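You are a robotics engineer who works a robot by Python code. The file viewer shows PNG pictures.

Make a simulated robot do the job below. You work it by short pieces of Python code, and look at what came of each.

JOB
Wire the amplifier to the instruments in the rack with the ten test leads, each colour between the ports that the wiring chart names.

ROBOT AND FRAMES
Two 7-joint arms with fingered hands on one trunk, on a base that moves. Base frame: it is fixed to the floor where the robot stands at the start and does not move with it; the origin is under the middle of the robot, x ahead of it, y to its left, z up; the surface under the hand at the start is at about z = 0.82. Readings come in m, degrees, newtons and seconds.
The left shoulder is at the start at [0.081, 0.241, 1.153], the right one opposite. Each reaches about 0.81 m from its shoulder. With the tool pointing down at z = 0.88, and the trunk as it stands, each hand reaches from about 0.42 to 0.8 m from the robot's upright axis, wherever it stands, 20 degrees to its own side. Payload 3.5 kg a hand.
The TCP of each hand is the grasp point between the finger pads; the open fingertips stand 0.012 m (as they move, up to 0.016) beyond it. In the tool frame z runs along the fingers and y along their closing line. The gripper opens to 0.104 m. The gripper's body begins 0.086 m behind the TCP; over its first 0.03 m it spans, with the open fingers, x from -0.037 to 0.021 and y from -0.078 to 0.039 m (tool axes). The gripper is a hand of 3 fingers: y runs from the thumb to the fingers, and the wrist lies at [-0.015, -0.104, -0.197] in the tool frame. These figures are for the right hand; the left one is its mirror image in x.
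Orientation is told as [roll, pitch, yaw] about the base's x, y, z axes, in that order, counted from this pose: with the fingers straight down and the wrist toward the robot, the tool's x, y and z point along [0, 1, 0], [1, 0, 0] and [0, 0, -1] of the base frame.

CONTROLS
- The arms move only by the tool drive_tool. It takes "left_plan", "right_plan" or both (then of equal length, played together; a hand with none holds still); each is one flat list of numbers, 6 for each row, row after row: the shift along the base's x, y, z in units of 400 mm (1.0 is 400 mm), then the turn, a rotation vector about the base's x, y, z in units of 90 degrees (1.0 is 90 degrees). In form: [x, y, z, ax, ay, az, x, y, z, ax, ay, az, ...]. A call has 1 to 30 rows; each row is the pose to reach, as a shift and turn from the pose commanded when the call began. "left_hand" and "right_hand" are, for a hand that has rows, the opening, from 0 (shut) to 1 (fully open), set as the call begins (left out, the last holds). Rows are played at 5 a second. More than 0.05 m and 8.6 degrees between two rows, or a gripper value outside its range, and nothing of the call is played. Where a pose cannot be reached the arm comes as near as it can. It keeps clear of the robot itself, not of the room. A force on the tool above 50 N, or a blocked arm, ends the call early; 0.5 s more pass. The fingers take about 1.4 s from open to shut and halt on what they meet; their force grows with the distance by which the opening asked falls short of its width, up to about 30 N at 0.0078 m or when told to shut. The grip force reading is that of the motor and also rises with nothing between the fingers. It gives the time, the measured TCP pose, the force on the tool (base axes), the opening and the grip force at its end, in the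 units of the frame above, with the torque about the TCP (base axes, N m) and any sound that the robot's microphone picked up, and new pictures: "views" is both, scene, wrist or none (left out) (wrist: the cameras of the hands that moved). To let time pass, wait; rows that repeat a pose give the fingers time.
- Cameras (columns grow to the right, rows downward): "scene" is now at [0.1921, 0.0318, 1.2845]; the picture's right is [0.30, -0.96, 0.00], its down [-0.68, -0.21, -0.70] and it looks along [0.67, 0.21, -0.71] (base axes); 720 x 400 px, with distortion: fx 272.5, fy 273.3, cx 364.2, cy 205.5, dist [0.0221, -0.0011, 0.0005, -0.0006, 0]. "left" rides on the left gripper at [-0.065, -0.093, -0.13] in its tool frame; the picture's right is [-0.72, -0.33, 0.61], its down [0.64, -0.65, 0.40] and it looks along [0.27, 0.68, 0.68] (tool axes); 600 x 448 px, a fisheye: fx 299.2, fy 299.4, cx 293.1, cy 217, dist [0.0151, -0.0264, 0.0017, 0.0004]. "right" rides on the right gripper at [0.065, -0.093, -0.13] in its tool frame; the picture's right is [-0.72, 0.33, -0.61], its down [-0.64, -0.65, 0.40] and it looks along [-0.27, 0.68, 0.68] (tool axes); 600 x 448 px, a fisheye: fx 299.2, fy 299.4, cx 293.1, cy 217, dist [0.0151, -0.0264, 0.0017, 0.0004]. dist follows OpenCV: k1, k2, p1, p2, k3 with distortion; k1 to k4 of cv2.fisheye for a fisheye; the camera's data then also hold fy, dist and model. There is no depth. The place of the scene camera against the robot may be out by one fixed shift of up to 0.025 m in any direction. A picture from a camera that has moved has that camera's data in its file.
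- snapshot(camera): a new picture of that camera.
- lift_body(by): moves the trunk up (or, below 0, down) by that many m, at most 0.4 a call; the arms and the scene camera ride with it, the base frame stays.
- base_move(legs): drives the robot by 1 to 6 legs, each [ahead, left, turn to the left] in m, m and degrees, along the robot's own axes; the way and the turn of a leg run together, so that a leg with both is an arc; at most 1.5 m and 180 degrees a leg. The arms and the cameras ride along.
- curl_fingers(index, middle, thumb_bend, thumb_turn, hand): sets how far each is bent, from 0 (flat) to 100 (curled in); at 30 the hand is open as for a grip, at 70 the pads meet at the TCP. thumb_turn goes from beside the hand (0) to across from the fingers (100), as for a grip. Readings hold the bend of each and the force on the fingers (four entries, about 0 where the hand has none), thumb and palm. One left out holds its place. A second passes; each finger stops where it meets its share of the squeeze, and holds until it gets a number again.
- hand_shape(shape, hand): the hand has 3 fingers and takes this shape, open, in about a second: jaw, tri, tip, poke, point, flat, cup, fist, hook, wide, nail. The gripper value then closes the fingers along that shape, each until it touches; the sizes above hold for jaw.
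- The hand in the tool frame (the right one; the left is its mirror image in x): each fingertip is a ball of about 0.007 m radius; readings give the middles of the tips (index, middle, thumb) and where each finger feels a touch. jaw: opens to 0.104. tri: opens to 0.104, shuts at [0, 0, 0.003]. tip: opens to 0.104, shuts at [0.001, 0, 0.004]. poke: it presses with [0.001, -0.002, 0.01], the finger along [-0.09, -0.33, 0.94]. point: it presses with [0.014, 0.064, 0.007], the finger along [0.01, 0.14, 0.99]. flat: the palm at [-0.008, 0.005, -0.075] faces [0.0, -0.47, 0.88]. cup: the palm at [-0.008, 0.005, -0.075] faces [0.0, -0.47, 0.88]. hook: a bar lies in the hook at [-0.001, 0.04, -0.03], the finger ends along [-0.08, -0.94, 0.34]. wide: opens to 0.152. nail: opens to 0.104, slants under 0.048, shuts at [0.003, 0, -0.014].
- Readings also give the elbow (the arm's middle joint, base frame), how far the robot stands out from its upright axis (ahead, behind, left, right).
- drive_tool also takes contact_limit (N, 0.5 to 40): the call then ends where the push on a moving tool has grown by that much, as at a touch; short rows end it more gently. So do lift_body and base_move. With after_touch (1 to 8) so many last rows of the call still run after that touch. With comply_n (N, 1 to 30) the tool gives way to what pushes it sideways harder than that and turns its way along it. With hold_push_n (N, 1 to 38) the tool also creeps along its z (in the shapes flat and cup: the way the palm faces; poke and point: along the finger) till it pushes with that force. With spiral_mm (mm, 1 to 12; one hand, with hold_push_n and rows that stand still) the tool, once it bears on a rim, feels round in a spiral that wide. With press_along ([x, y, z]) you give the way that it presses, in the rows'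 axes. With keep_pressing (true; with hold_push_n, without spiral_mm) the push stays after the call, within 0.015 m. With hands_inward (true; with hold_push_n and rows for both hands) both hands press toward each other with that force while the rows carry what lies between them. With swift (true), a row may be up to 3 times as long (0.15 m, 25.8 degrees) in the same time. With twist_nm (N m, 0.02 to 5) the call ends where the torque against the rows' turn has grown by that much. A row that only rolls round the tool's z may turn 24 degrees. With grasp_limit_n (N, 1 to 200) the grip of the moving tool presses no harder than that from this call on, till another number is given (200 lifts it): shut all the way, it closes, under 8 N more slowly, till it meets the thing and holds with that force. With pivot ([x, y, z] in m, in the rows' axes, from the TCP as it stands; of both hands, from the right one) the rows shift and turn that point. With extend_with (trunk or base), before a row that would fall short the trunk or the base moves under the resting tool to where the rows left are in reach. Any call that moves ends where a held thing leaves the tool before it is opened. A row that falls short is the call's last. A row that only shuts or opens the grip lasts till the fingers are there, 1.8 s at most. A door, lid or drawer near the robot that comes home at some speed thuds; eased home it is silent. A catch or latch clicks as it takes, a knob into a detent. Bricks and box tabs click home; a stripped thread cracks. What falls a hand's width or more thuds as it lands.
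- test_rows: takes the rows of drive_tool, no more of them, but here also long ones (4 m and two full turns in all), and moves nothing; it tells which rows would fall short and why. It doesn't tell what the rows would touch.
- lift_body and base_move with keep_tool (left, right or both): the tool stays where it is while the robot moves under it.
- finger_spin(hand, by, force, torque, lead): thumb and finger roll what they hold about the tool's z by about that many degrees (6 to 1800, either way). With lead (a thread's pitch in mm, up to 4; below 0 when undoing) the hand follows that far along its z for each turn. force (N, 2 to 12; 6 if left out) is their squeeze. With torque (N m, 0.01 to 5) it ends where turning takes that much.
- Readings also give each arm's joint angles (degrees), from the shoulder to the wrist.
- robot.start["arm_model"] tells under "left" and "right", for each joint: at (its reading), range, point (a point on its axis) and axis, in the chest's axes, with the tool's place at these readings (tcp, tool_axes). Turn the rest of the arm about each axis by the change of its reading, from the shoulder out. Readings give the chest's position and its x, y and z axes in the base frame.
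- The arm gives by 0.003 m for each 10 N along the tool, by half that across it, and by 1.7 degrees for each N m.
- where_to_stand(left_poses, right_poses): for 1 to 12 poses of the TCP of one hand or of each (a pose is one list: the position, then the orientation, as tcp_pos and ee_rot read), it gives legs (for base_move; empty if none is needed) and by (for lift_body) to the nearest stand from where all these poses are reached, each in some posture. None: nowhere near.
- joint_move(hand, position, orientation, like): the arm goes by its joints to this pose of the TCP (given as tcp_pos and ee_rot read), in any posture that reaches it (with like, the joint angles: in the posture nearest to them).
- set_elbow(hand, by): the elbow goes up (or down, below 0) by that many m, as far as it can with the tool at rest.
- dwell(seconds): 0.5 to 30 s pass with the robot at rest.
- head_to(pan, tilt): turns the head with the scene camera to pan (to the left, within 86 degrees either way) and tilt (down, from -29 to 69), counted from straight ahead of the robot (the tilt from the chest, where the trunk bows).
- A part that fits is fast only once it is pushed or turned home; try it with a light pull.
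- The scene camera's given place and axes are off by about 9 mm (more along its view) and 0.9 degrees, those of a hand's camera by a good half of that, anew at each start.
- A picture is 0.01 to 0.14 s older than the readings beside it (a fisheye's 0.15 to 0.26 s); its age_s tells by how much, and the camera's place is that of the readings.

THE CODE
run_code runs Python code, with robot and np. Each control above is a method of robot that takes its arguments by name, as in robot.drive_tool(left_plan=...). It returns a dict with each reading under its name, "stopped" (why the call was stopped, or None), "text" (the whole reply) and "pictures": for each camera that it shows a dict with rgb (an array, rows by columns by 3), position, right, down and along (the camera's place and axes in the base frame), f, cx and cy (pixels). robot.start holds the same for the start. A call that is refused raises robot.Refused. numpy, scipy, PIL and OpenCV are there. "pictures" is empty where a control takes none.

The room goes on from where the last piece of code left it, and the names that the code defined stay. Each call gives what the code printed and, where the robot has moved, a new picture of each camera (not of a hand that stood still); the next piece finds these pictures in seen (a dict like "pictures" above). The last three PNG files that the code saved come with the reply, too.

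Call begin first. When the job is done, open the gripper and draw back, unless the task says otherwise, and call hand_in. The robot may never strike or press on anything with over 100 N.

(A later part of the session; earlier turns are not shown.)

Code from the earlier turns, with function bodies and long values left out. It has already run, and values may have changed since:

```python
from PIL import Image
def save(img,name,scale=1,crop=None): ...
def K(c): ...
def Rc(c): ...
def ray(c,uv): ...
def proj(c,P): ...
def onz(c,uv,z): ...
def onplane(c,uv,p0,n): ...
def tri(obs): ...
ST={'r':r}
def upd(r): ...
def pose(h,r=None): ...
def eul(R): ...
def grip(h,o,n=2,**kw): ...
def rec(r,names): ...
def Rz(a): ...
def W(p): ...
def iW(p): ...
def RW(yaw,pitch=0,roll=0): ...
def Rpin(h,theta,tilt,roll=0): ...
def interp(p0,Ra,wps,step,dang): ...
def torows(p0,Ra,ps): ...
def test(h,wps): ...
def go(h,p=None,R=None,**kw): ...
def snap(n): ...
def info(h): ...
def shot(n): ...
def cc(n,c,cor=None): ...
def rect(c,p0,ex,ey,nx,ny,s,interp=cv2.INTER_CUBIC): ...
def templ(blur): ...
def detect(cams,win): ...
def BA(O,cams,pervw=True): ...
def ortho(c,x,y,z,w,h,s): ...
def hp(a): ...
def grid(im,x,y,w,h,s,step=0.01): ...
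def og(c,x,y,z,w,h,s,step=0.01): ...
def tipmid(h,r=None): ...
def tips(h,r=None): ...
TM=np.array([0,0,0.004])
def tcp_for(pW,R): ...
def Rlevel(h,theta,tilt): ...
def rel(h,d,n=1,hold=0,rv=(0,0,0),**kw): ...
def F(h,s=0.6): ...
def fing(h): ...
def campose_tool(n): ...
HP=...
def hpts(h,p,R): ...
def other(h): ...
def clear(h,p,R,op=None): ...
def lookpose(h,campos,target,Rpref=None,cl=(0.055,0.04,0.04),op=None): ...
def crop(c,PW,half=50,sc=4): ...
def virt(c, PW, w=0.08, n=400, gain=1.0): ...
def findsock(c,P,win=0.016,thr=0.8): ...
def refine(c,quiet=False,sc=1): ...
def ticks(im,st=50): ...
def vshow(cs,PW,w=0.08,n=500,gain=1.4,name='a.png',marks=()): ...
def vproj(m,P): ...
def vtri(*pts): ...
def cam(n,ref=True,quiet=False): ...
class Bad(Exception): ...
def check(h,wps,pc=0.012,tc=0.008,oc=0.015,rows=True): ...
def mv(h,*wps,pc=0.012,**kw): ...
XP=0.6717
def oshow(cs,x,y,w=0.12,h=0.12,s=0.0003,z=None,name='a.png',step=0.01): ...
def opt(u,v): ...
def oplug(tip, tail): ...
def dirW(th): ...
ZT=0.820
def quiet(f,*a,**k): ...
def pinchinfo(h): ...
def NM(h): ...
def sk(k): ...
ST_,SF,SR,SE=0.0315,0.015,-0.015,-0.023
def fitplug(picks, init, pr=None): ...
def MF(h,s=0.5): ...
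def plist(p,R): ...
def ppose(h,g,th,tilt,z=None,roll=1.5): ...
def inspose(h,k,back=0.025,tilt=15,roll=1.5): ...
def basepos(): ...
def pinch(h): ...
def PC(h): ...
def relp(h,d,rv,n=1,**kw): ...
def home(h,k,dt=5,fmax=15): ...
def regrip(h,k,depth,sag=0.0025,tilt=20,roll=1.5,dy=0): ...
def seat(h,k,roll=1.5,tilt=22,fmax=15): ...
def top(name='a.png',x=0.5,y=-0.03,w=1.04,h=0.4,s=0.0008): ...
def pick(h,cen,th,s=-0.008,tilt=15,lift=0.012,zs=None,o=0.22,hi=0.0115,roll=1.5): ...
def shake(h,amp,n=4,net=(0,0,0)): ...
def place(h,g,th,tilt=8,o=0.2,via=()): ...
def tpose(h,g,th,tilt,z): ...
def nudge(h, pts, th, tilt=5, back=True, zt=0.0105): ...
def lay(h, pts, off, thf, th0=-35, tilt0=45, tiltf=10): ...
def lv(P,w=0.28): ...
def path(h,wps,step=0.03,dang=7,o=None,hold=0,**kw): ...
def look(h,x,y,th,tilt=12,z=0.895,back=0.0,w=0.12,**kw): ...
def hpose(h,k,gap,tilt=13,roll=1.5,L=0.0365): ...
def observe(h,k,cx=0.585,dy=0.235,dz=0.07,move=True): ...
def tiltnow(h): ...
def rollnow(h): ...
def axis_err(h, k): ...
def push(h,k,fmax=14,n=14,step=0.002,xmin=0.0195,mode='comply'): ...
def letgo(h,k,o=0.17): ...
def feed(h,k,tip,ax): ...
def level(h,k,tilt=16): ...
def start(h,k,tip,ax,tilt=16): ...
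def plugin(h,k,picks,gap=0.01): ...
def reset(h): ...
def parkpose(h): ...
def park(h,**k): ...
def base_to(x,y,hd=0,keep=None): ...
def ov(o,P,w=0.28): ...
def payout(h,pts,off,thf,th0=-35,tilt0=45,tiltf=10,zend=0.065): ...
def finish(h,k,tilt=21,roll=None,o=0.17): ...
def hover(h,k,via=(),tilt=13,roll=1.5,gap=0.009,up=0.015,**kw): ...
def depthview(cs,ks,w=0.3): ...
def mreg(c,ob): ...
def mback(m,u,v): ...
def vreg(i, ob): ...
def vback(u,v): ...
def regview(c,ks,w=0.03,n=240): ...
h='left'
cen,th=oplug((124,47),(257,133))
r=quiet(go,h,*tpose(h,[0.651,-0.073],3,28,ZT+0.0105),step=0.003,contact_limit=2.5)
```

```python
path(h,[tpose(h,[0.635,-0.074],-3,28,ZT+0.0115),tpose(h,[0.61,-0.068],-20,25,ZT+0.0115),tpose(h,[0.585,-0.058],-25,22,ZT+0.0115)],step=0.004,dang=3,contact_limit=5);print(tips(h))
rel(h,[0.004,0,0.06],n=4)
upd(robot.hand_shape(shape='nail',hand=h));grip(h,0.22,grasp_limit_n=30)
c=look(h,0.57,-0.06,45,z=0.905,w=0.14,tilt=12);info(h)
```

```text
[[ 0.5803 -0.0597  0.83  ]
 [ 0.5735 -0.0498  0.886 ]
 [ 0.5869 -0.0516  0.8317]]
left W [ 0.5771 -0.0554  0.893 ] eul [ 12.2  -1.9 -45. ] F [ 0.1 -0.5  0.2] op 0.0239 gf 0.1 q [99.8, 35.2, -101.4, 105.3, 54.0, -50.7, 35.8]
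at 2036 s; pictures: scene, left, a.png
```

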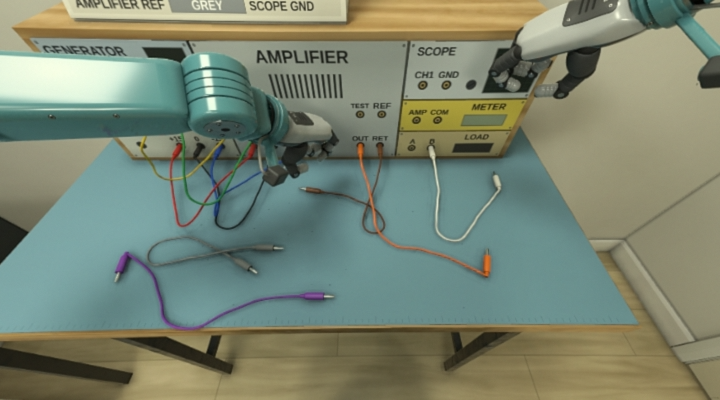

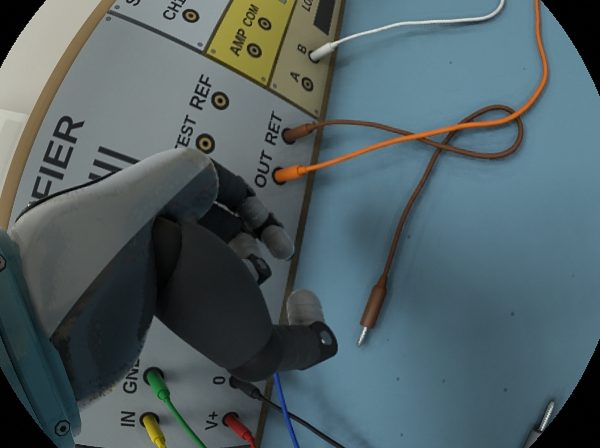

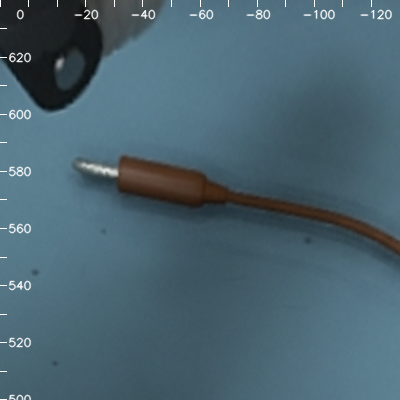

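```python
cen,th=oplug((72,163),(226,196))
mv(h,ppose(h,cen,th,12,0.90))
pick(h,cen,th,s=-0.006,tilt=12)
mv(h,ppose(h,[0.55,-0.05,0.865],78,12),ppose(h,[0.47,-0.06,0.89],70,12),ppose(h,[0.44,-0.13,0.93],40,12),step=0.012,dang=4);pinchinfo(h)
```

```text
plug [ 0.5763 -0.0457  0.8255] 77.9 len 0.0551
t 2043.8 op 0.0065 gf 5.9 gap 20.7 z [0.8281 0.8289] touch [array([-3.4, -0.1, -3.4]), array([ 4.6, -1.3, -1.7])] F [ 1.4 -0.6  2.8]
t 2046.7 op 0.0052 gf 5.9 gap 20.4 z [0.8371 0.8391] touch [array([-4.5,  3.9, -1.6]), array([ 5.1, -0.4, -2.8])] F [0.7 0.3 0.2]
t 2050.7 op 0.0046 gf 5.4 gap 20.2 z [0.9279 0.9283] touch [array([-1.8,  4.9, -3.8]), array([ 4.7, -2.9, -2.2])] F [-0.5 -0.5 -0.4]
at 2051 s; pictures: scene, left
```

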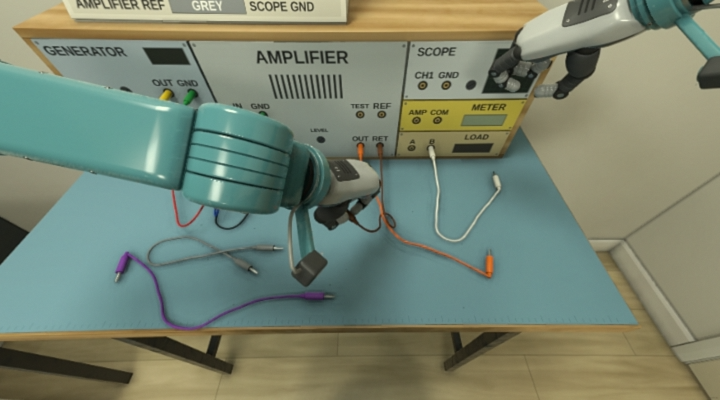

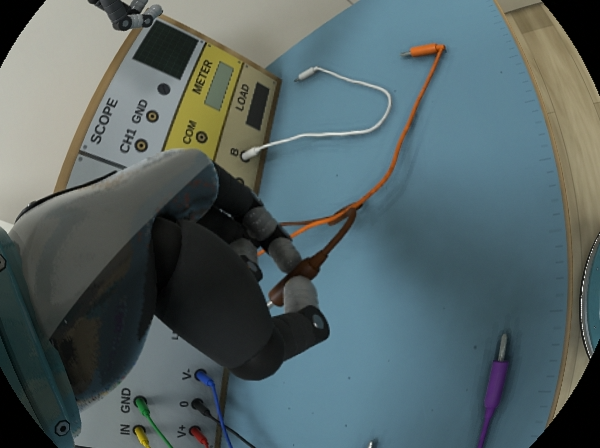

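```python
base_to(0.0,-0.24,keep=h)
mv(h,ppose(h,[0.45,-0.21,0.94],10,12),ppose(h,[0.51,-0.25,0.92],0,12),ppose(h,[0.555,-0.255,0.90],0,12),step=0.012,dang=4);pinchinfo(h)
base_to(0.03,-0.26,keep=h)
hover(h,'A',roll=8,dz=0.08)
```

```text
base [-0.0002 -0.2373  0.22  ]
t 2059.0 op 0.0046 gf 5.3 gap 20.2 z [0.8999 0.9004] touch [array([ 1.9,  5.2, -3.8]), array([ 0.9, -4.7, -2.8])] F [-0.5 -0.2 -0.2]
base [ 0.034  -0.2616 -0.48  ]
left W [ 0.6319 -0.2604  0.8439] eul [ 12.8  -8.2 -90. ] F [0.2 0.2 0.7] op 0.0046 gf 5.1 q [84.9, 20.0, -89.2, 66.6, 109.8, -41.7, -62.1]
look right tcp [ 0.6188 -0.338   1.013 ] [-95.   1. 131.] clear [0.0234 0.0817 0.0551] (106, 130)
t 2068.7 op 0.0046 gf 6.0 gap 20.2 z [0.8576 0.8558] touch [array([ 3.2,  4.2, -4.3]), array([ 2.1, -4.9, -2.6])] F [0.2 0.  0.5]
pinch [-46.1  -0.2   1.7]
at 2069 s; pictures: scene, right, left, a.png
```

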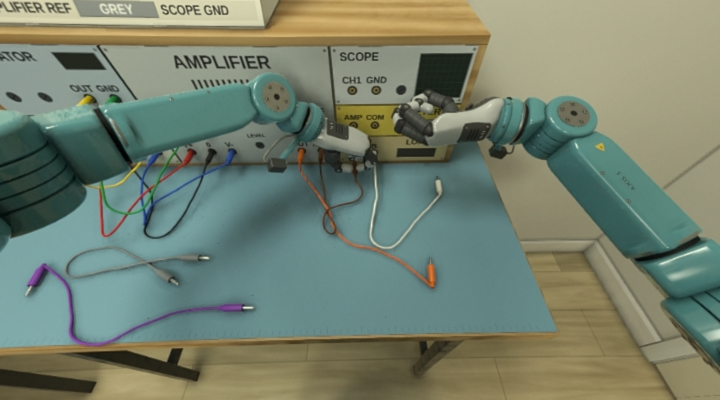

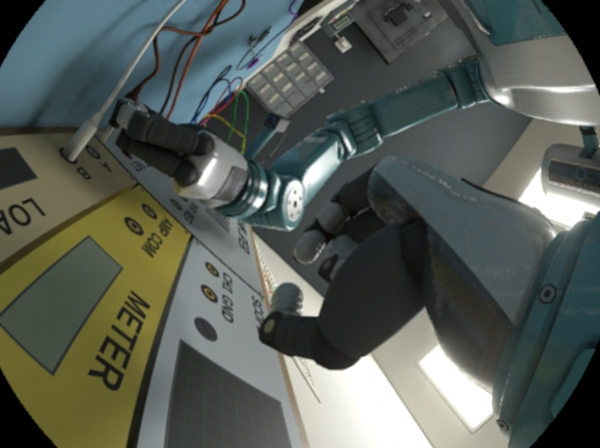

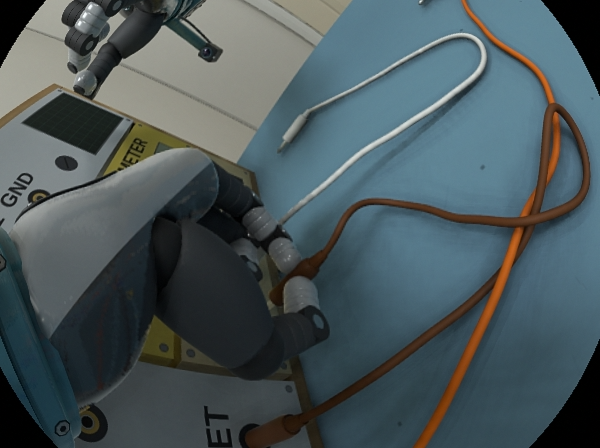

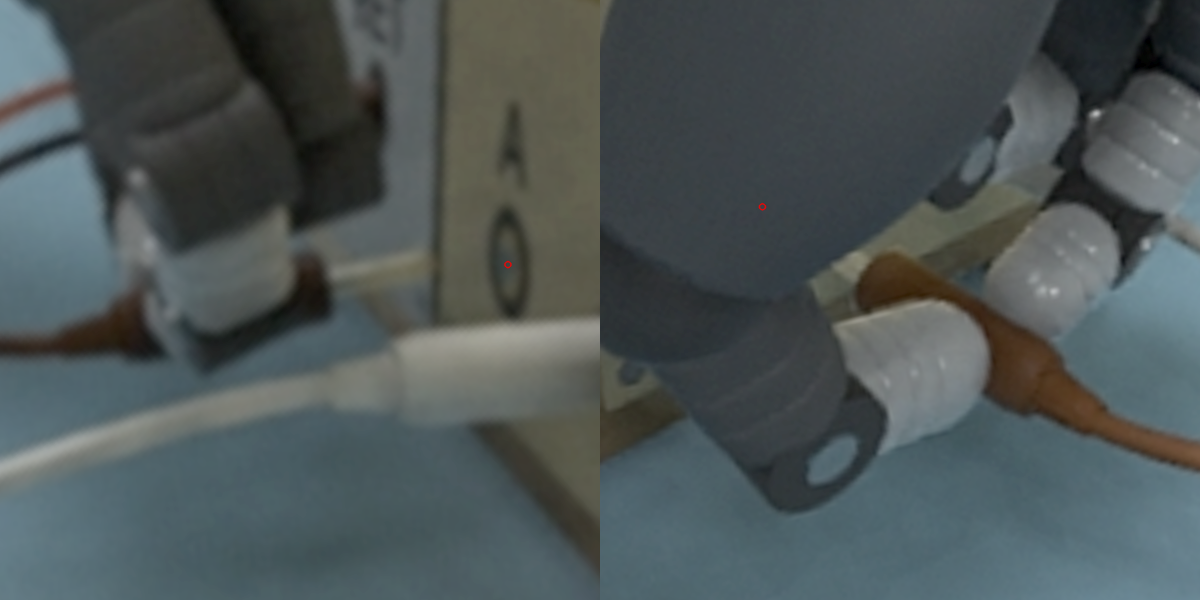

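```python
vreg(0,[('A',510,262)])
plugin(h,'A',[(432,261,ST_),(327,282,SF),(58,340,SE),(1098,421,SE),(877,276,SF),(856,267,None)],0.012)
```

```text
mreg [ 0.  -0.2 -0.   0.7 -0.   0.6] [ 0. -0.]
tip [ 0.6607 -0.256   0.856 ] yaw 2.9 pitch 7.0 res [ 0.1 -0.1 -0.1  0.1  0.2 -0.   0.1  0.  -0.3 -0.3  0.2]
offset mm [11.2 -1.2 -0.9]
contact depth 3.9 [-2.3  0.3  0.3] L 34.5
level [-1.3 -4.5] [-0.2  0.6 -0.3] [-31.7  -1.5   4.1]
x-30.2 e1.3,0.2 F-1.6,-0.3,-1.6 T0.06 | x-29.0 e0.1,0.2 F-1.8,1.2,-1.3 T0.03 | x-27.2 e0.3,-0.0 F-3.1,0.6,-1.4 T0.04 | x-25.8 e0.1,0.9 F-2.5,-0.2,-2.0 T0.04 | x-24.4 e0.1,-0.6 F-3.7,0.6,-1.9 T0.04 | x-23.8 e-0.2,-0.5 F-4.8,-0.0,-1.7 T0.02 | 
t 2086.0 op 0.0027 gf 29.9 gap 19.4 z [0.8597 0.8575] touch [array([ 3.4,  3.4, -3.7]), array([ 1.2, -5. , -3.1])] F [-4.2  0.3 -2.2]
depth 9.7 roll 8.1
x-35.8 e-0.4,-2.1 F-4.9,0.1,-0.6 T0.08 | x-35.9 e-0.3,-2.8 F-6.9,-0.5,-0.5 T0.06 | x-34.0 e-1.0,-2.6 F-9.2,0.4,-0.1 T0.10 | x-33.6 e-1.3,-2.3 F-10.9,0.1,-0.4 T0.11 | x-30.4 e0.1,-3.2 F-8.1,0.2,-0.2 T0.04 | x-30.2 e-0.2,-3.4 F-11.9,2.0,0.7 T0.11 | x-29.6 e-0.9,-2.9 F-14.4,0.6,-0.1 T0.11 | x-27.7 e-1.4,-5.6 F-18.6,1.9,-0.1 T0.23 | 
t 2101.0 op 0.0034 gf 30.3 gap 17.2 z [0.854  0.8549] touch [array([1.1, 3.8, 0.2]), array([ 1.4, -4.7, -2.1])] F [-18.1   1.2  -0.2]
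at 2107 s; pictures: scene, left, a.png
```

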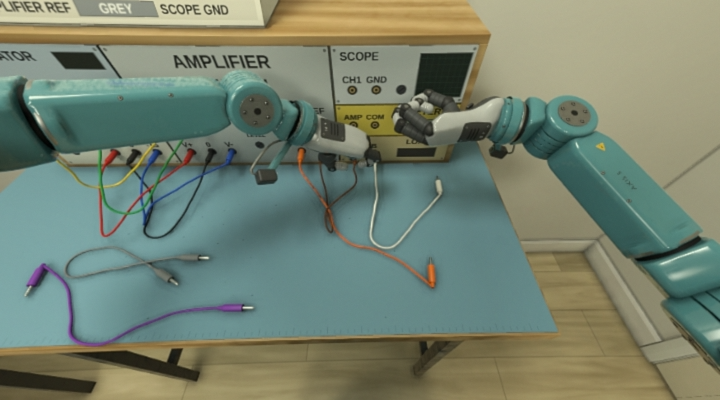

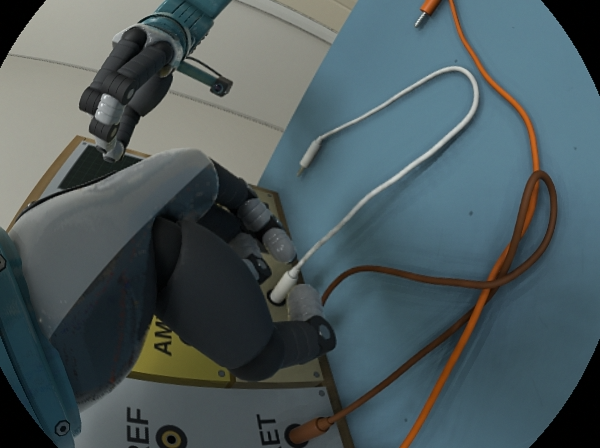

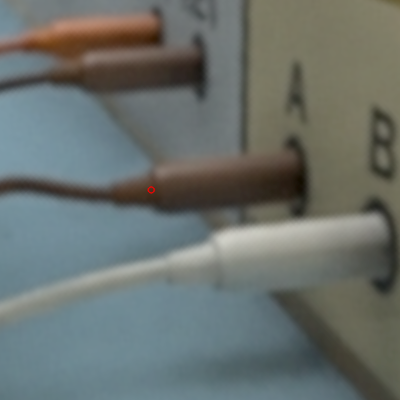

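```python
park('right');rel(h,[-0.03,0,0.07],n=3)
mv(h,ppose(h,[0.57,-0.10,0.99],25,20))
c1=cam('left');c2=cam('right')
depthview([c1,c2],['OUT','RET','A','B'],w=0.26)
base_to(0.02,-0.34)
c=look(h,0.598,-0.433,-2,z=0.905,w=0.12,tilt=13);info(h)
```

```text
refine 4 [ 0.  -0.5 -0.1] rms 0.03
refine 2 [0.3 0.2 0. ] rms 0.03
base [ 0.0189 -0.3414 -0.08  ]
left W [ 0.6063 -0.4337  0.8915] eul [ 13.1  -1.2 -91.9] F [-0.1  0.4 -0.1] op 0.018 gf 0.1 q [93.9, 3.1, -92.0, 59.1, 102.8, -47.5, -47.4]
at 2120 s; pictures: scene, right, left, b.png, a.png
```

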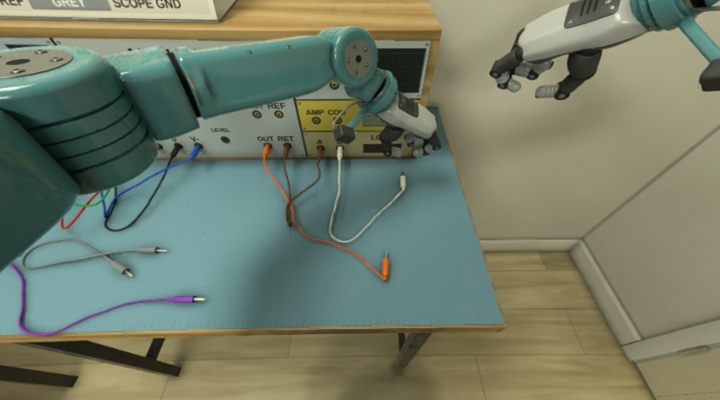

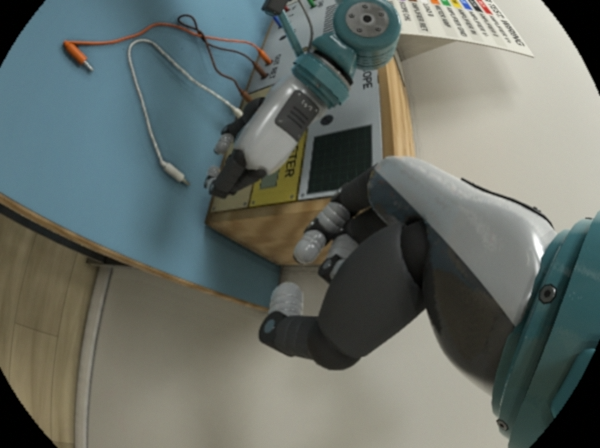

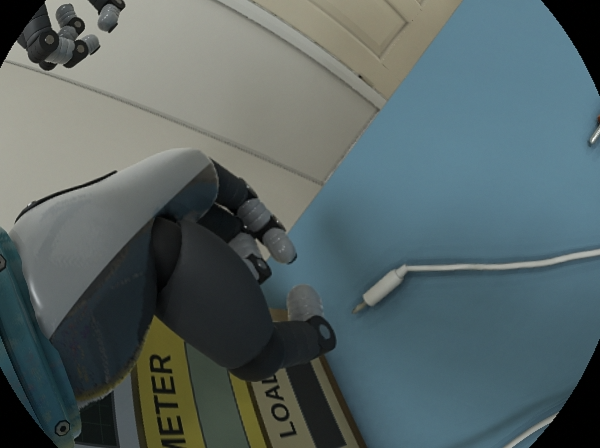

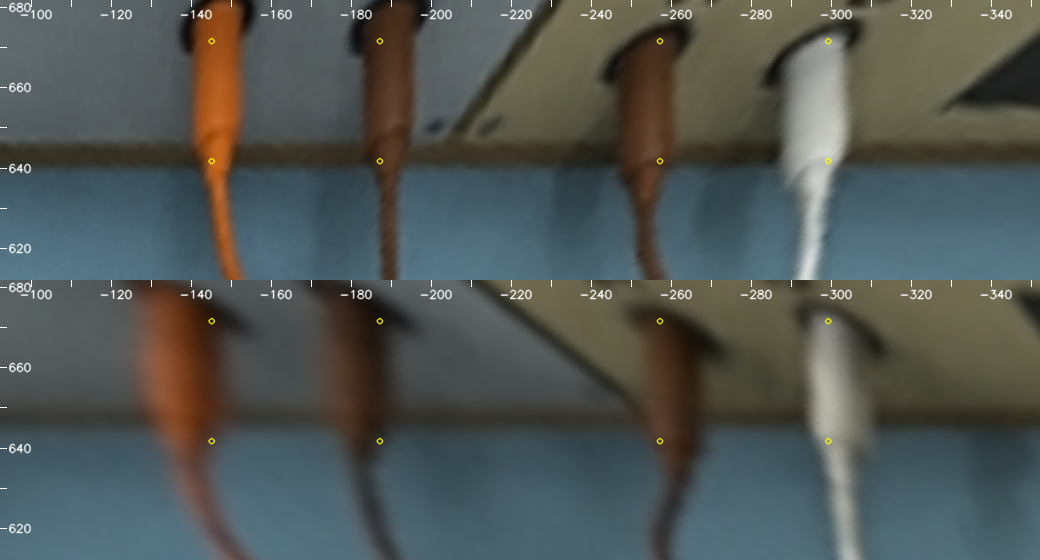

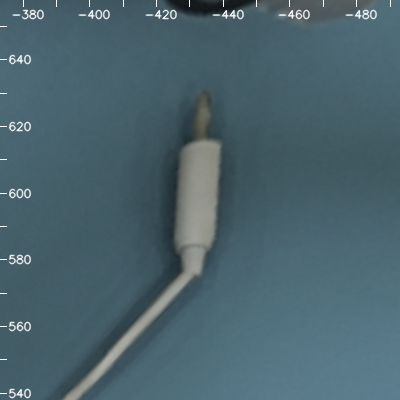

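```python
cen,th=oplug((206,91),(191,275))
pick(h,cen,th,s=-0.006,tilt=12)
mv(h,ppose(h,[0.575,-0.425,0.88],-3,12),ppose(h,[0.56,-0.38,0.935],0,12),ppose(h,[0.56,-0.31,0.945],0,12),step=0.012,dang=4);pinchinfo(h)
base_to(0.03,-0.30,keep=h)
hover(h,'COM',roll=2,dz=0.07)
```

```text
plug [ 0.5995 -0.4324  0.8255] -4.7 len 0.0554
t 2127.0 op 0.0072 gf 6.2 gap 21.2 z [0.8284 0.8301] touch [array([-0.4,  2. , -5.2]), array([ 1.1, -6.2, -3.2])] F [ 1.1 -2.2  3.2]
t 2129.8 op 0.0062 gf 5.3 gap 21.3 z [0.8389 0.8396] touch [array([ 1.7,  4.8, -2.1]), array([ 0.2, -5.3, -3.3])] F [-0.4  0.9  0. ]
t 2133.6 op 0.0062 gf 5.3 gap 21.3 z [0.9462 0.947 ] touch [array([ 1.8,  4.8, -2.1]), array([-0.4, -5.1, -2.3])] F [ 0.6  0.1 -0.8]
base [ 0.0316 -0.3009  0.72  ]
left W [ 0.6327 -0.303   0.9116] eul [ 12.8  -2.  -89.9] F [-0.4 -0.1 -0.5] op 0.0062 gf 5.4 q [93.3, 17.2, -86.8, 68.2, 102.8, -51.9, -50.2]
look right tcp [ 0.6177 -0.383   1.0789] [-97.  -0. 131.] clear [0.0244 0.1414 0.0479] (106, 130)
t 2142.7 op 0.0061 gf 5.4 gap 21.3 z [0.9247 0.9253] touch [array([ 0.6,  5.4, -2.3]), array([ 0.4, -5.3, -1.6])] F [0.5 0.6 0.3]
pinch [-45.3  -0.6  -0.6]
at 2143 s; pictures: scene, right, left, a.png
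```

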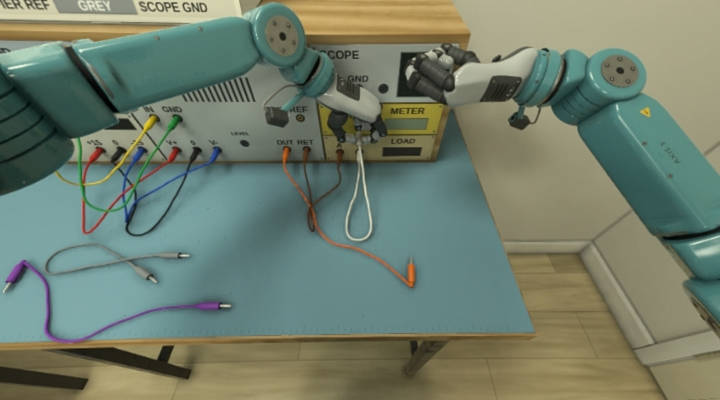

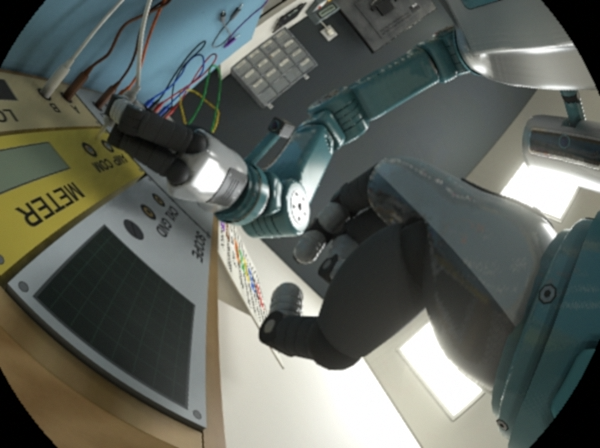

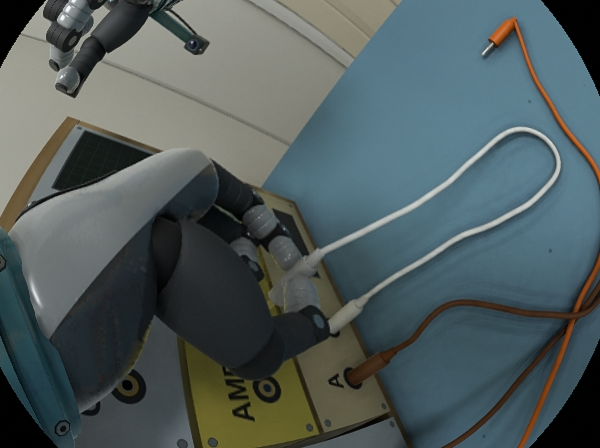

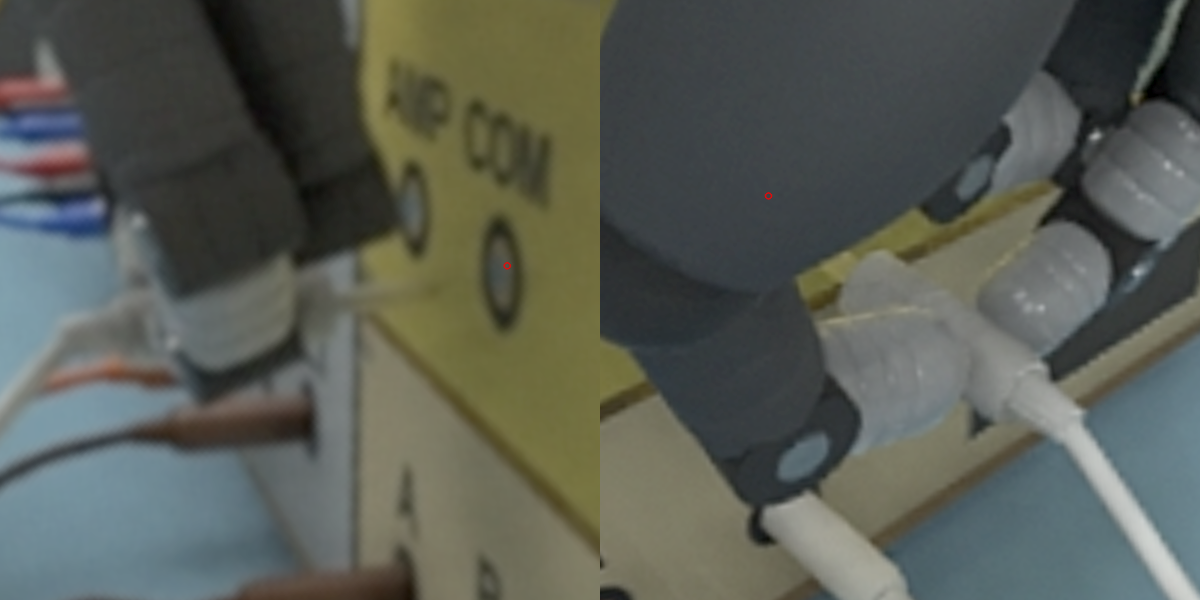

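```python
a=np.array(Image.open('a.png').convert('RGB')).astype(float)
cr=a[200:400,0:600];b=np.clip((cr[...,2]-20)*2.0,0,255);l=np.clip((cr.mean(2)-60)*3,0,255)
save(np.vstack([np.dstack([b]*3),np.dstack([l]*3)]).astype(np.uint8),'b.png')
```

```text
at 2143 s; pictures: b.png
```

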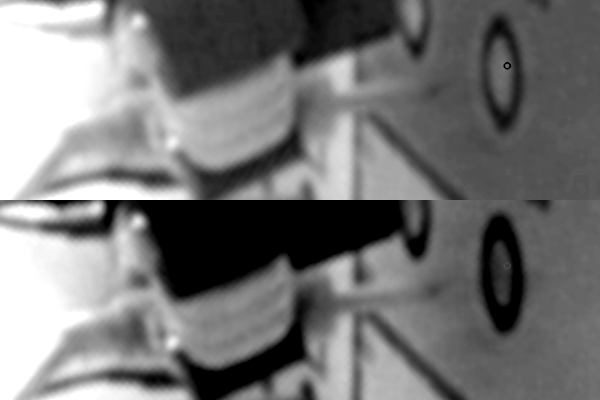

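```python
vreg(0,[('COM',502,273),('AMP',414,209)])
plugin(h,'COM',[(443,289,ST_),(333,301,SF),(62,335,SE),(1076,430,SE),(862,280,SF)],0.010)
```

```text
mreg [ 0.   0.4  0.  -3.3  1.3 -1.2] [-0.01 -0.01  0.01  0.02]
tip [ 0.6633 -0.2979  0.9232] yaw 1.4 pitch 2.6 res [-0.2 -0.1 -0.1  0.1  0.3  0.   0.4  0.  -0.4  0. ]
offset mm [ 8.9 -1.5  2. ]
contact depth 5.3 [-2.   0.  -0.6] L 36.4
level [-0.8 -3.5] [-0.1  0.2 -0.6] [-29.3  -0.7   5.4]
x-29.0 e-0.9,0.8 F-2.2,0.1,-1.0 T0.06 | x-27.4 e0.3,1.2 F-2.8,-0.7,-1.6 T0.02 | x-26.1 e0.6,1.2 F-2.2,-0.3,-1.1 T0.07 | x-24.4 e-0.1,0.5 F-2.1,0.0,-0.9 T0.04 | 
t 2158.4 op 0.0034 gf 29.9 gap 19.2 z [0.93   0.9299] touch [array([ 3.8,  5.9, -4.2]), array([ 3.2, -5.5, -4.8])] F [-2.3  0.1 -1.5]
depth 11.0 roll 2.0
x-38.2 e-0.0,-2.1 F-6.7,-0.6,-0.0 T0.04 | x-36.9 e-1.7,-3.7 F-8.2,0.6,-0.1 T0.11 | x-36.5 e-1.6,-4.1 F-13.2,1.2,0.0 T0.11 | x-34.7 e-1.4,-4.0 F-14.4,1.2,0.1 T0.15 | x-30.3 e-0.7,-4.5 F-10.3,-0.1,-0.1 T0.10 | x-29.8 e-0.8,-4.4 F-12.8,0.8,0.2 T0.14 | x-29.8 e-2.0,-3.9 F-16.0,1.3,-0.3 T0.17 | x-28.7 e-0.9,-4.4 F-20.3,1.4,-0.1 T0.21 | 
t 2173.7 op 0.0028 gf 29.9 gap 16.4 z [0.925  0.9271] touch [array([ 3.5,  4. , -1.1]), array([ 1.6, -4.1, -2.8])] F [-19.8   1.    0.6]
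at 2179 s; pictures: scene, left, a.png
```

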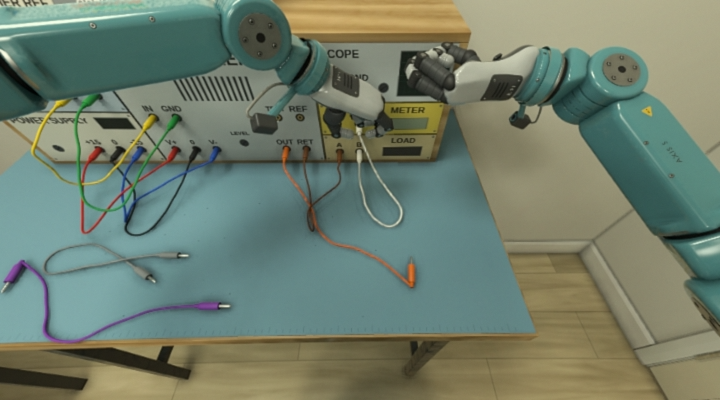

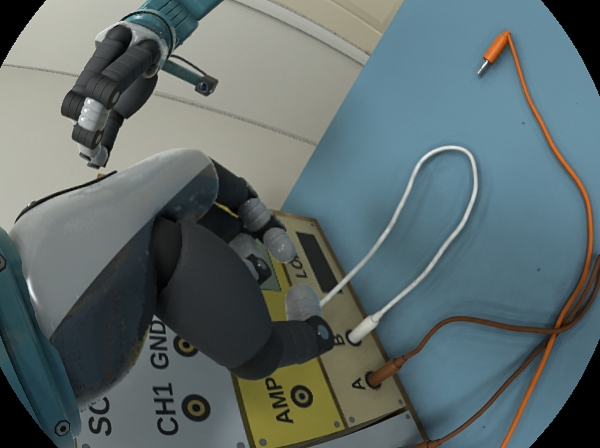

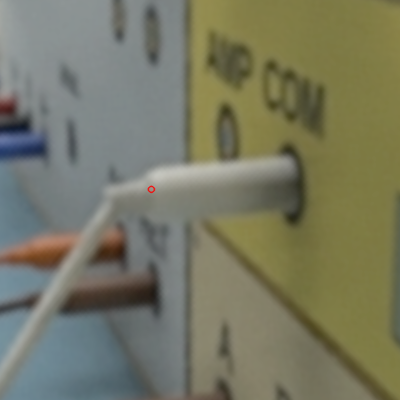

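```python
park('right');rel(h,[-0.04,0,0.04],n=3)
base_to(-0.08,-0.31,keep=None)
c=look(h,0.412,-0.36,-18,z=0.90,w=0.12,tilt=12);info(h)
```

```text
base [-0.0786 -0.3014 -0.38  ]
left W [ 0.4165 -0.3623  0.8864] eul [  12.2   -1.6 -107.9] F [-0.  -0.4  0.1] op 0.0191 gf 0.0 q [91.6, 18.4, -90.1, 86.4, 101.7, -50.7, -50.4]
at 2188 s; pictures: scene, right, left, a.png
```

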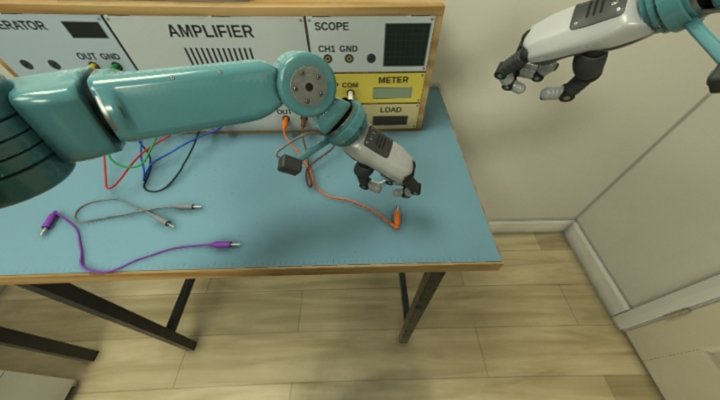

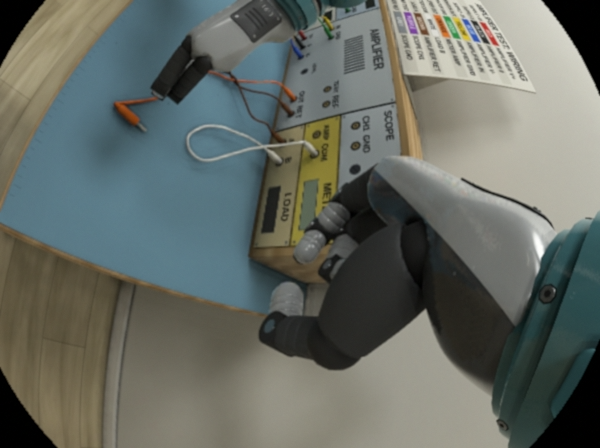

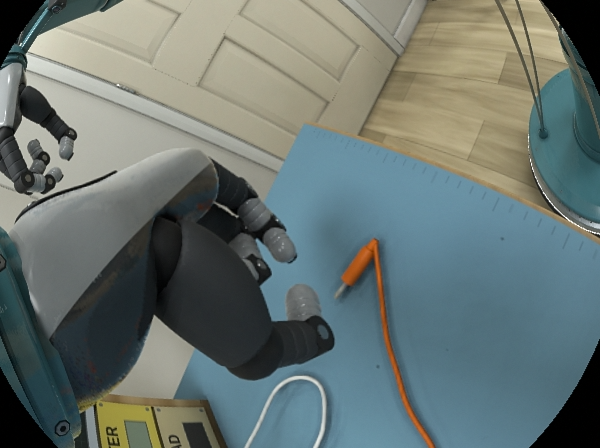

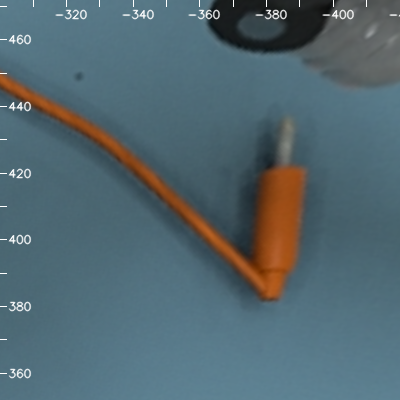

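```python
nudge(h,[[0.425,-0.364],[0.424,-0.385],[0.42,-0.404]],70)
c=look(h,0.405,-0.395,-30,z=0.90,w=0.12,tilt=12);info(h)
```

```text
tips z [0.8299 0.8311] False
left W [ 0.4087 -0.3989  0.8859] eul [  11.9   -1.5 -120. ] F [ 0.  -0.5 -0.5] op 0.0227 gf 0.1 q [89.6, 9.4, -86.7, 75.1, 107.7, -58.9, -66.1]
at 2210 s; pictures: scene, left, a.png
```

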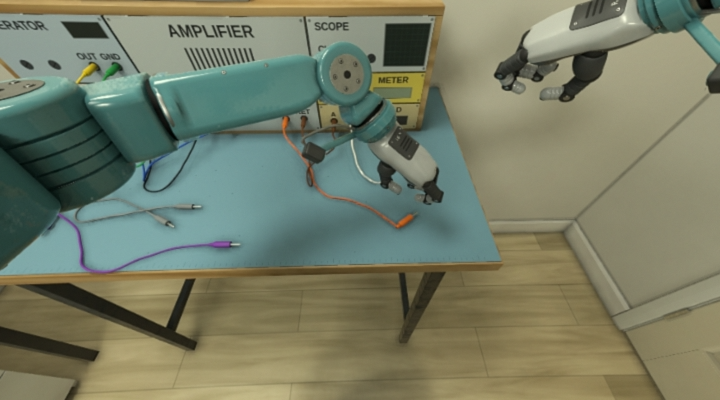

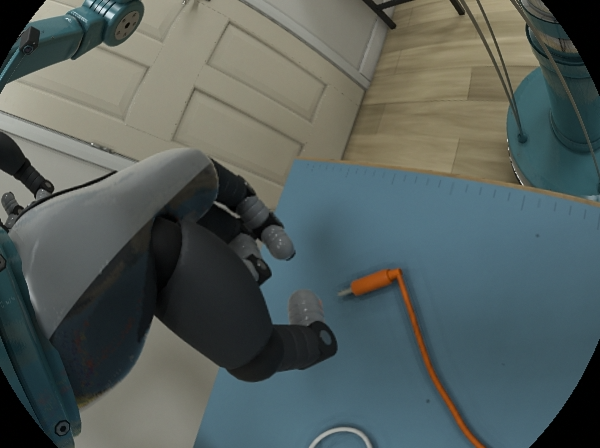

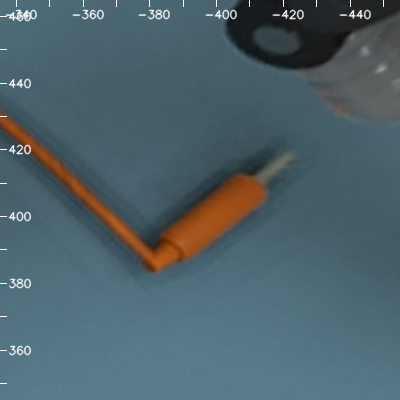

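```python
cen,th=oplug((294,154),(148,264))
mv(h,ppose(h,cen,th,12,0.89));info(h)
pick(h,cen,th,s=-0.006,tilt=12)
```

```text
plug [ 0.4    -0.3987  0.8255] -53.0 len 0.0548
left W [ 0.4031 -0.4054  0.8778] eul [  12.1   -1.8 -143.1] F [0.3 0.8 0.2] op 0.0227 gf 0.1 q [87.4, -0.5, -82.5, 56.4, 114.2, -77.3, -95.0]
t 2217.3 op 0.0067 gf 6.4 gap 21.1 z [0.8273 0.8288] touch [array([ 1.7,  1.5, -4.7]), array([-4.1, -3.8, -0.9])] F [-0.6 -0.5  3.2]
t 2220.9 op 0.0056 gf 5.8 gap 20.1 z [0.839  0.8403] touch [array([ 2.6,  2. , -0.7]), array([-5.5, -4.1, -1.5])] F [ 0.   0.4 -0.4]
at 2221 s; pictures: scene, left
```

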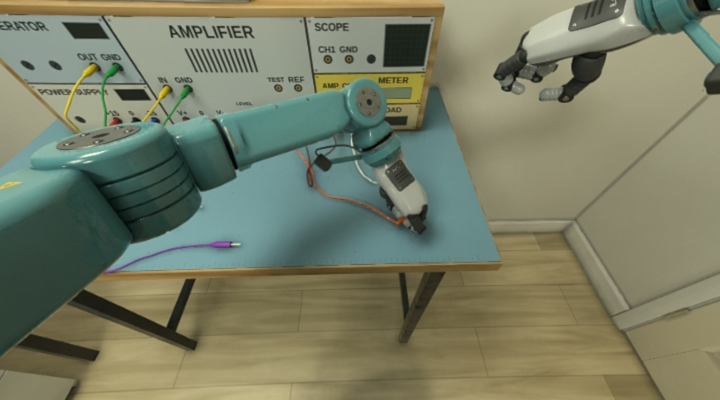

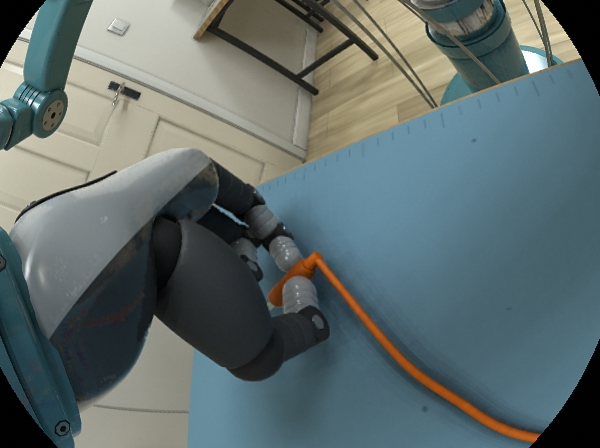

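```python
mv(h,ppose(h,[0.405,-0.37,0.885],-45,12),ppose(h,[0.43,-0.28,0.94],-15,12),ppose(h,[0.50,-0.25,0.96],0,12),step=0.012,dang=4);pinchinfo(h)
base_to(0.03,-0.26,keep=h)
hover(h,'AMP',via=[ppose(h,[0.56,-0.255,0.955],0,12)],roll=8,dz=0.08)
```

```text
t 2225.7 op 0.0047 gf 5.3 gap 19.0 z [0.9593 0.9592] touch [array([ 1.9,  4.7, -3.6]), array([ 0.4, -5.1, -2.2])] F [-0.1 -0.4 -0.6]
base [ 0.034  -0.2639 -0.68  ]
left W [ 0.6324 -0.2622  0.9133] eul [ 12.8  -8.  -89.9] F [-0.1  0.1  0.3] op 0.0047 gf 5.5 q [88.3, 22.2, -80.7, 72.0, 103.1, -50.5, -53.0]
look right tcp [ 0.6188 -0.3381  1.0832] [-95.   1. 131.] clear [0.0233 0.1518 0.0541] (106, 130)
t 2237.1 op 0.0047 gf 5.4 gap 20.0 z [0.9274 0.9257] touch [array([ 1.1,  4. , -3.4]), array([ 2.4, -6.1, -2.1])] F [0.4 0.2 0.3]
pinch [-45.9  -2.1   1.5]
at 2237 s; pictures: scene, right, left, a.png
```

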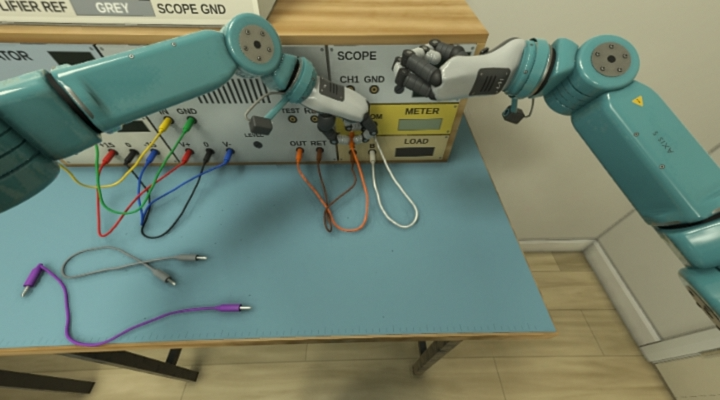

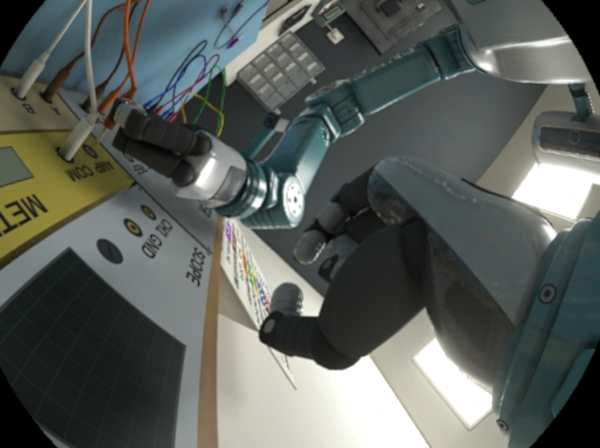

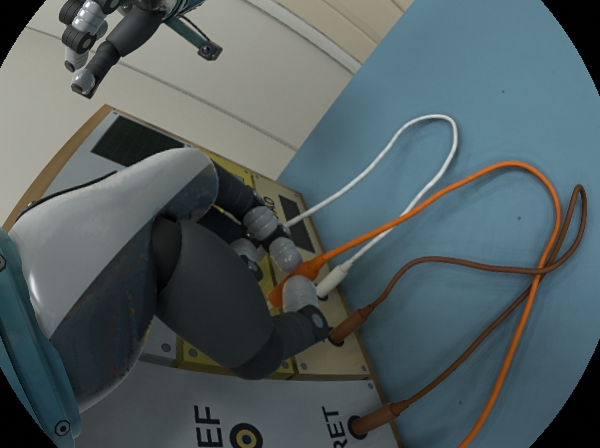

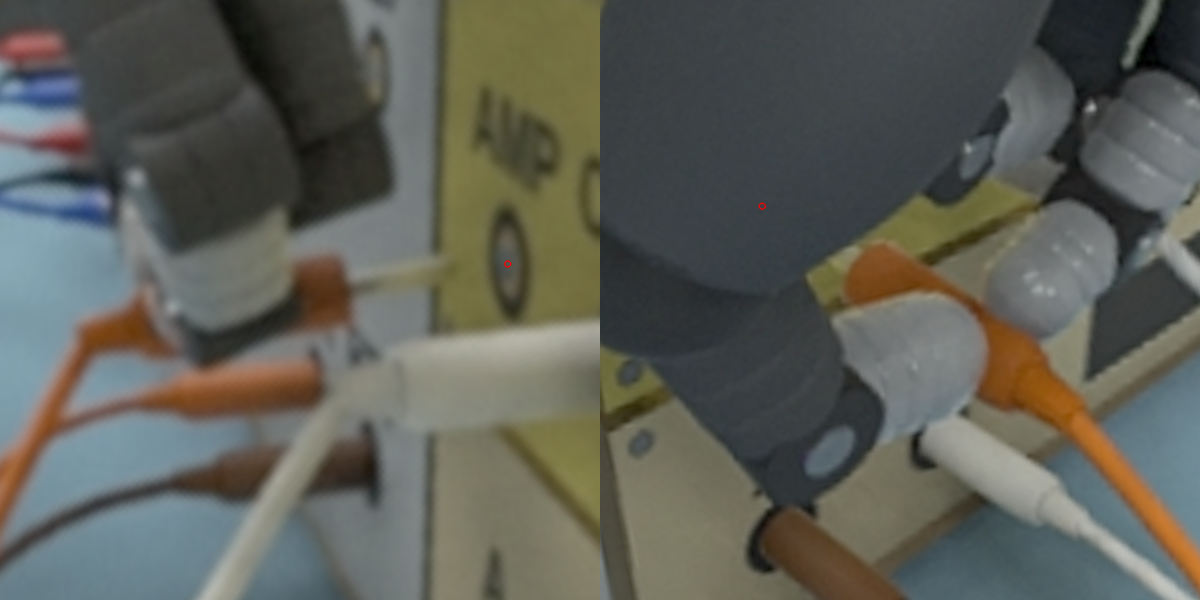

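```python
vreg(0,[('AMP',509,263)])
plugin(h,'AMP',[(452,268,ST_),(346,288,SF),(82,337,SE),(1076,417,SE),(866,271,SF)],0.009)
```

```text
mreg [ 0.1 -0.1  0.   0.4  0.2  0.4] [ 0. -0.]
tip [ 0.6639 -0.2575  0.9254] yaw 0.1 pitch 6.3 res [ 0.2 -0.  -0.  -0.  -0.1  0.   0.2  0.  -0.3 -0.1]
offset mm [ 8.2  0.2 -0.2]
contact depth 2.7 [-1.9 -0.2  0.1] L 37.3
level [ 0.2 -4.3] [-1.3  0.3  0. ] [-34.5  -1.8   4.2]
x-33.0 e0.4,-0.6 F-2.2,-0.7,0.0 T0.05 | x-33.5 e0.7,1.2 F-4.0,0.2,-0.0 T0.07 | x-33.3 e0.4,0.7 F-4.8,0.1,0.4 T0.05 | x-30.6 e0.1,0.1 F-6.5,-0.2,0.4 T0.07 | x-28.2 e-0.3,0.3 F-6.6,0.4,0.6 T0.05 | x-27.9 e-0.4,0.2 F-8.1,0.9,1.5 T0.07 | x-27.4 e-0.4,0.6 F-10.8,0.5,1.1 T0.04 | x-26.9 e-0.4,0.6 F-12.0,0.2,1.3 T0.05 | 
t 2254.5 op 0.0 gf 29.6 gap 18.8 z [0.9303 0.9291] touch [array([ 4.7,  4.3, -4.4]), array([ 3.8, -5.8, -5.7])] F [-12.1  -0.9   0.7]
depth 9.4 roll 8.0
x-36.9 e-1.4,-1.1 F-5.8,0.5,0.1 T0.05 | x-35.4 e-1.7,-2.4 F-7.3,-0.2,-0.4 T0.03 | x-33.2 e-1.6,-2.1 F-8.8,0.0,-0.3 T0.04 | x-31.7 e-1.9,-2.9 F-8.6,0.6,0.3 T0.06 | x-29.0 e-2.9,-3.0 F-9.1,0.0,0.2 T0.04 | x-29.8 e-2.5,-2.3 F-12.8,0.4,0.2 T0.06 | x-29.7 e-2.8,-2.1 F-16.0,1.1,0.2 T0.11 | x-28.3 e-3.1,-2.0 F-19.0,0.4,0.4 T0.15 | 
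t 2271.2 op 0.0018 gf 30.4 gap 18.0 z [0.9273 0.9272] touch [array([ 3.5,  3.5, -2.7]), array([ 3.7, -5.7, -2.5])] F [-19.6   0.6   0. ]
at 2277 s; pictures: scene, left, a.png
```

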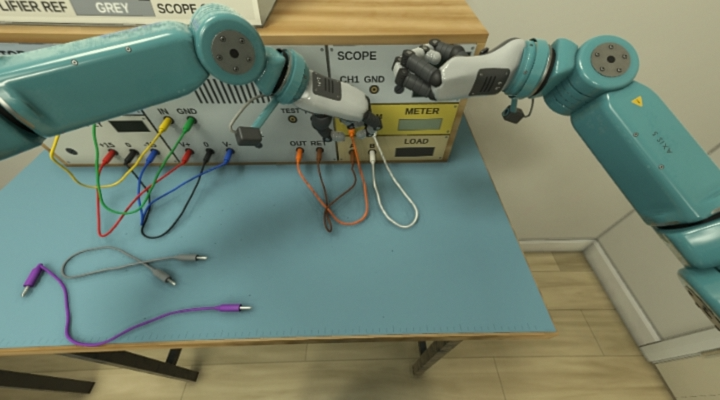

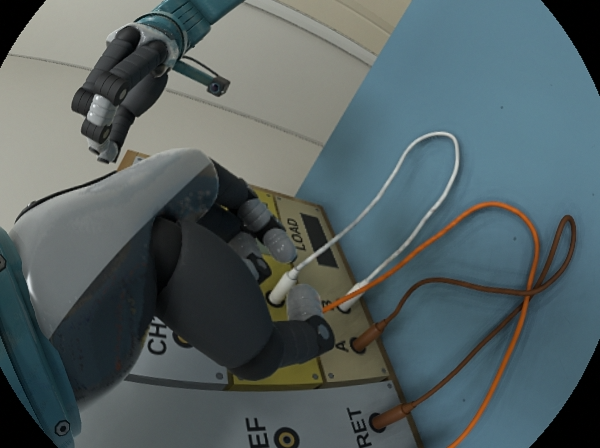

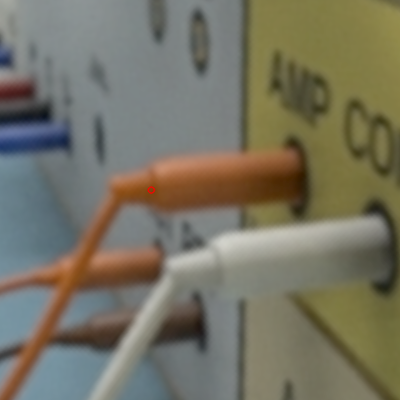

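```python
park('right');rel(h,[-0.04,0,0.05],n=3);park('left')
c1=cam('left');c2=cam('right')
depthview([c1,c2],['AMP','COM'],w=0.2)
base_to(-0.03,0.15)
c=top(x=0.47,y=0.05,w=0.6,h=0.35,s=0.0005)
```

```text
refine 4 [ 0.1  0.5 -0.7] rms 0.06
refine 2 [ 0.  -0.  -0.1] rms 0.03
base [-0.0389  0.159   0.42  ]
at 2289 s; pictures: scene, right, left, b.png, a.png
```

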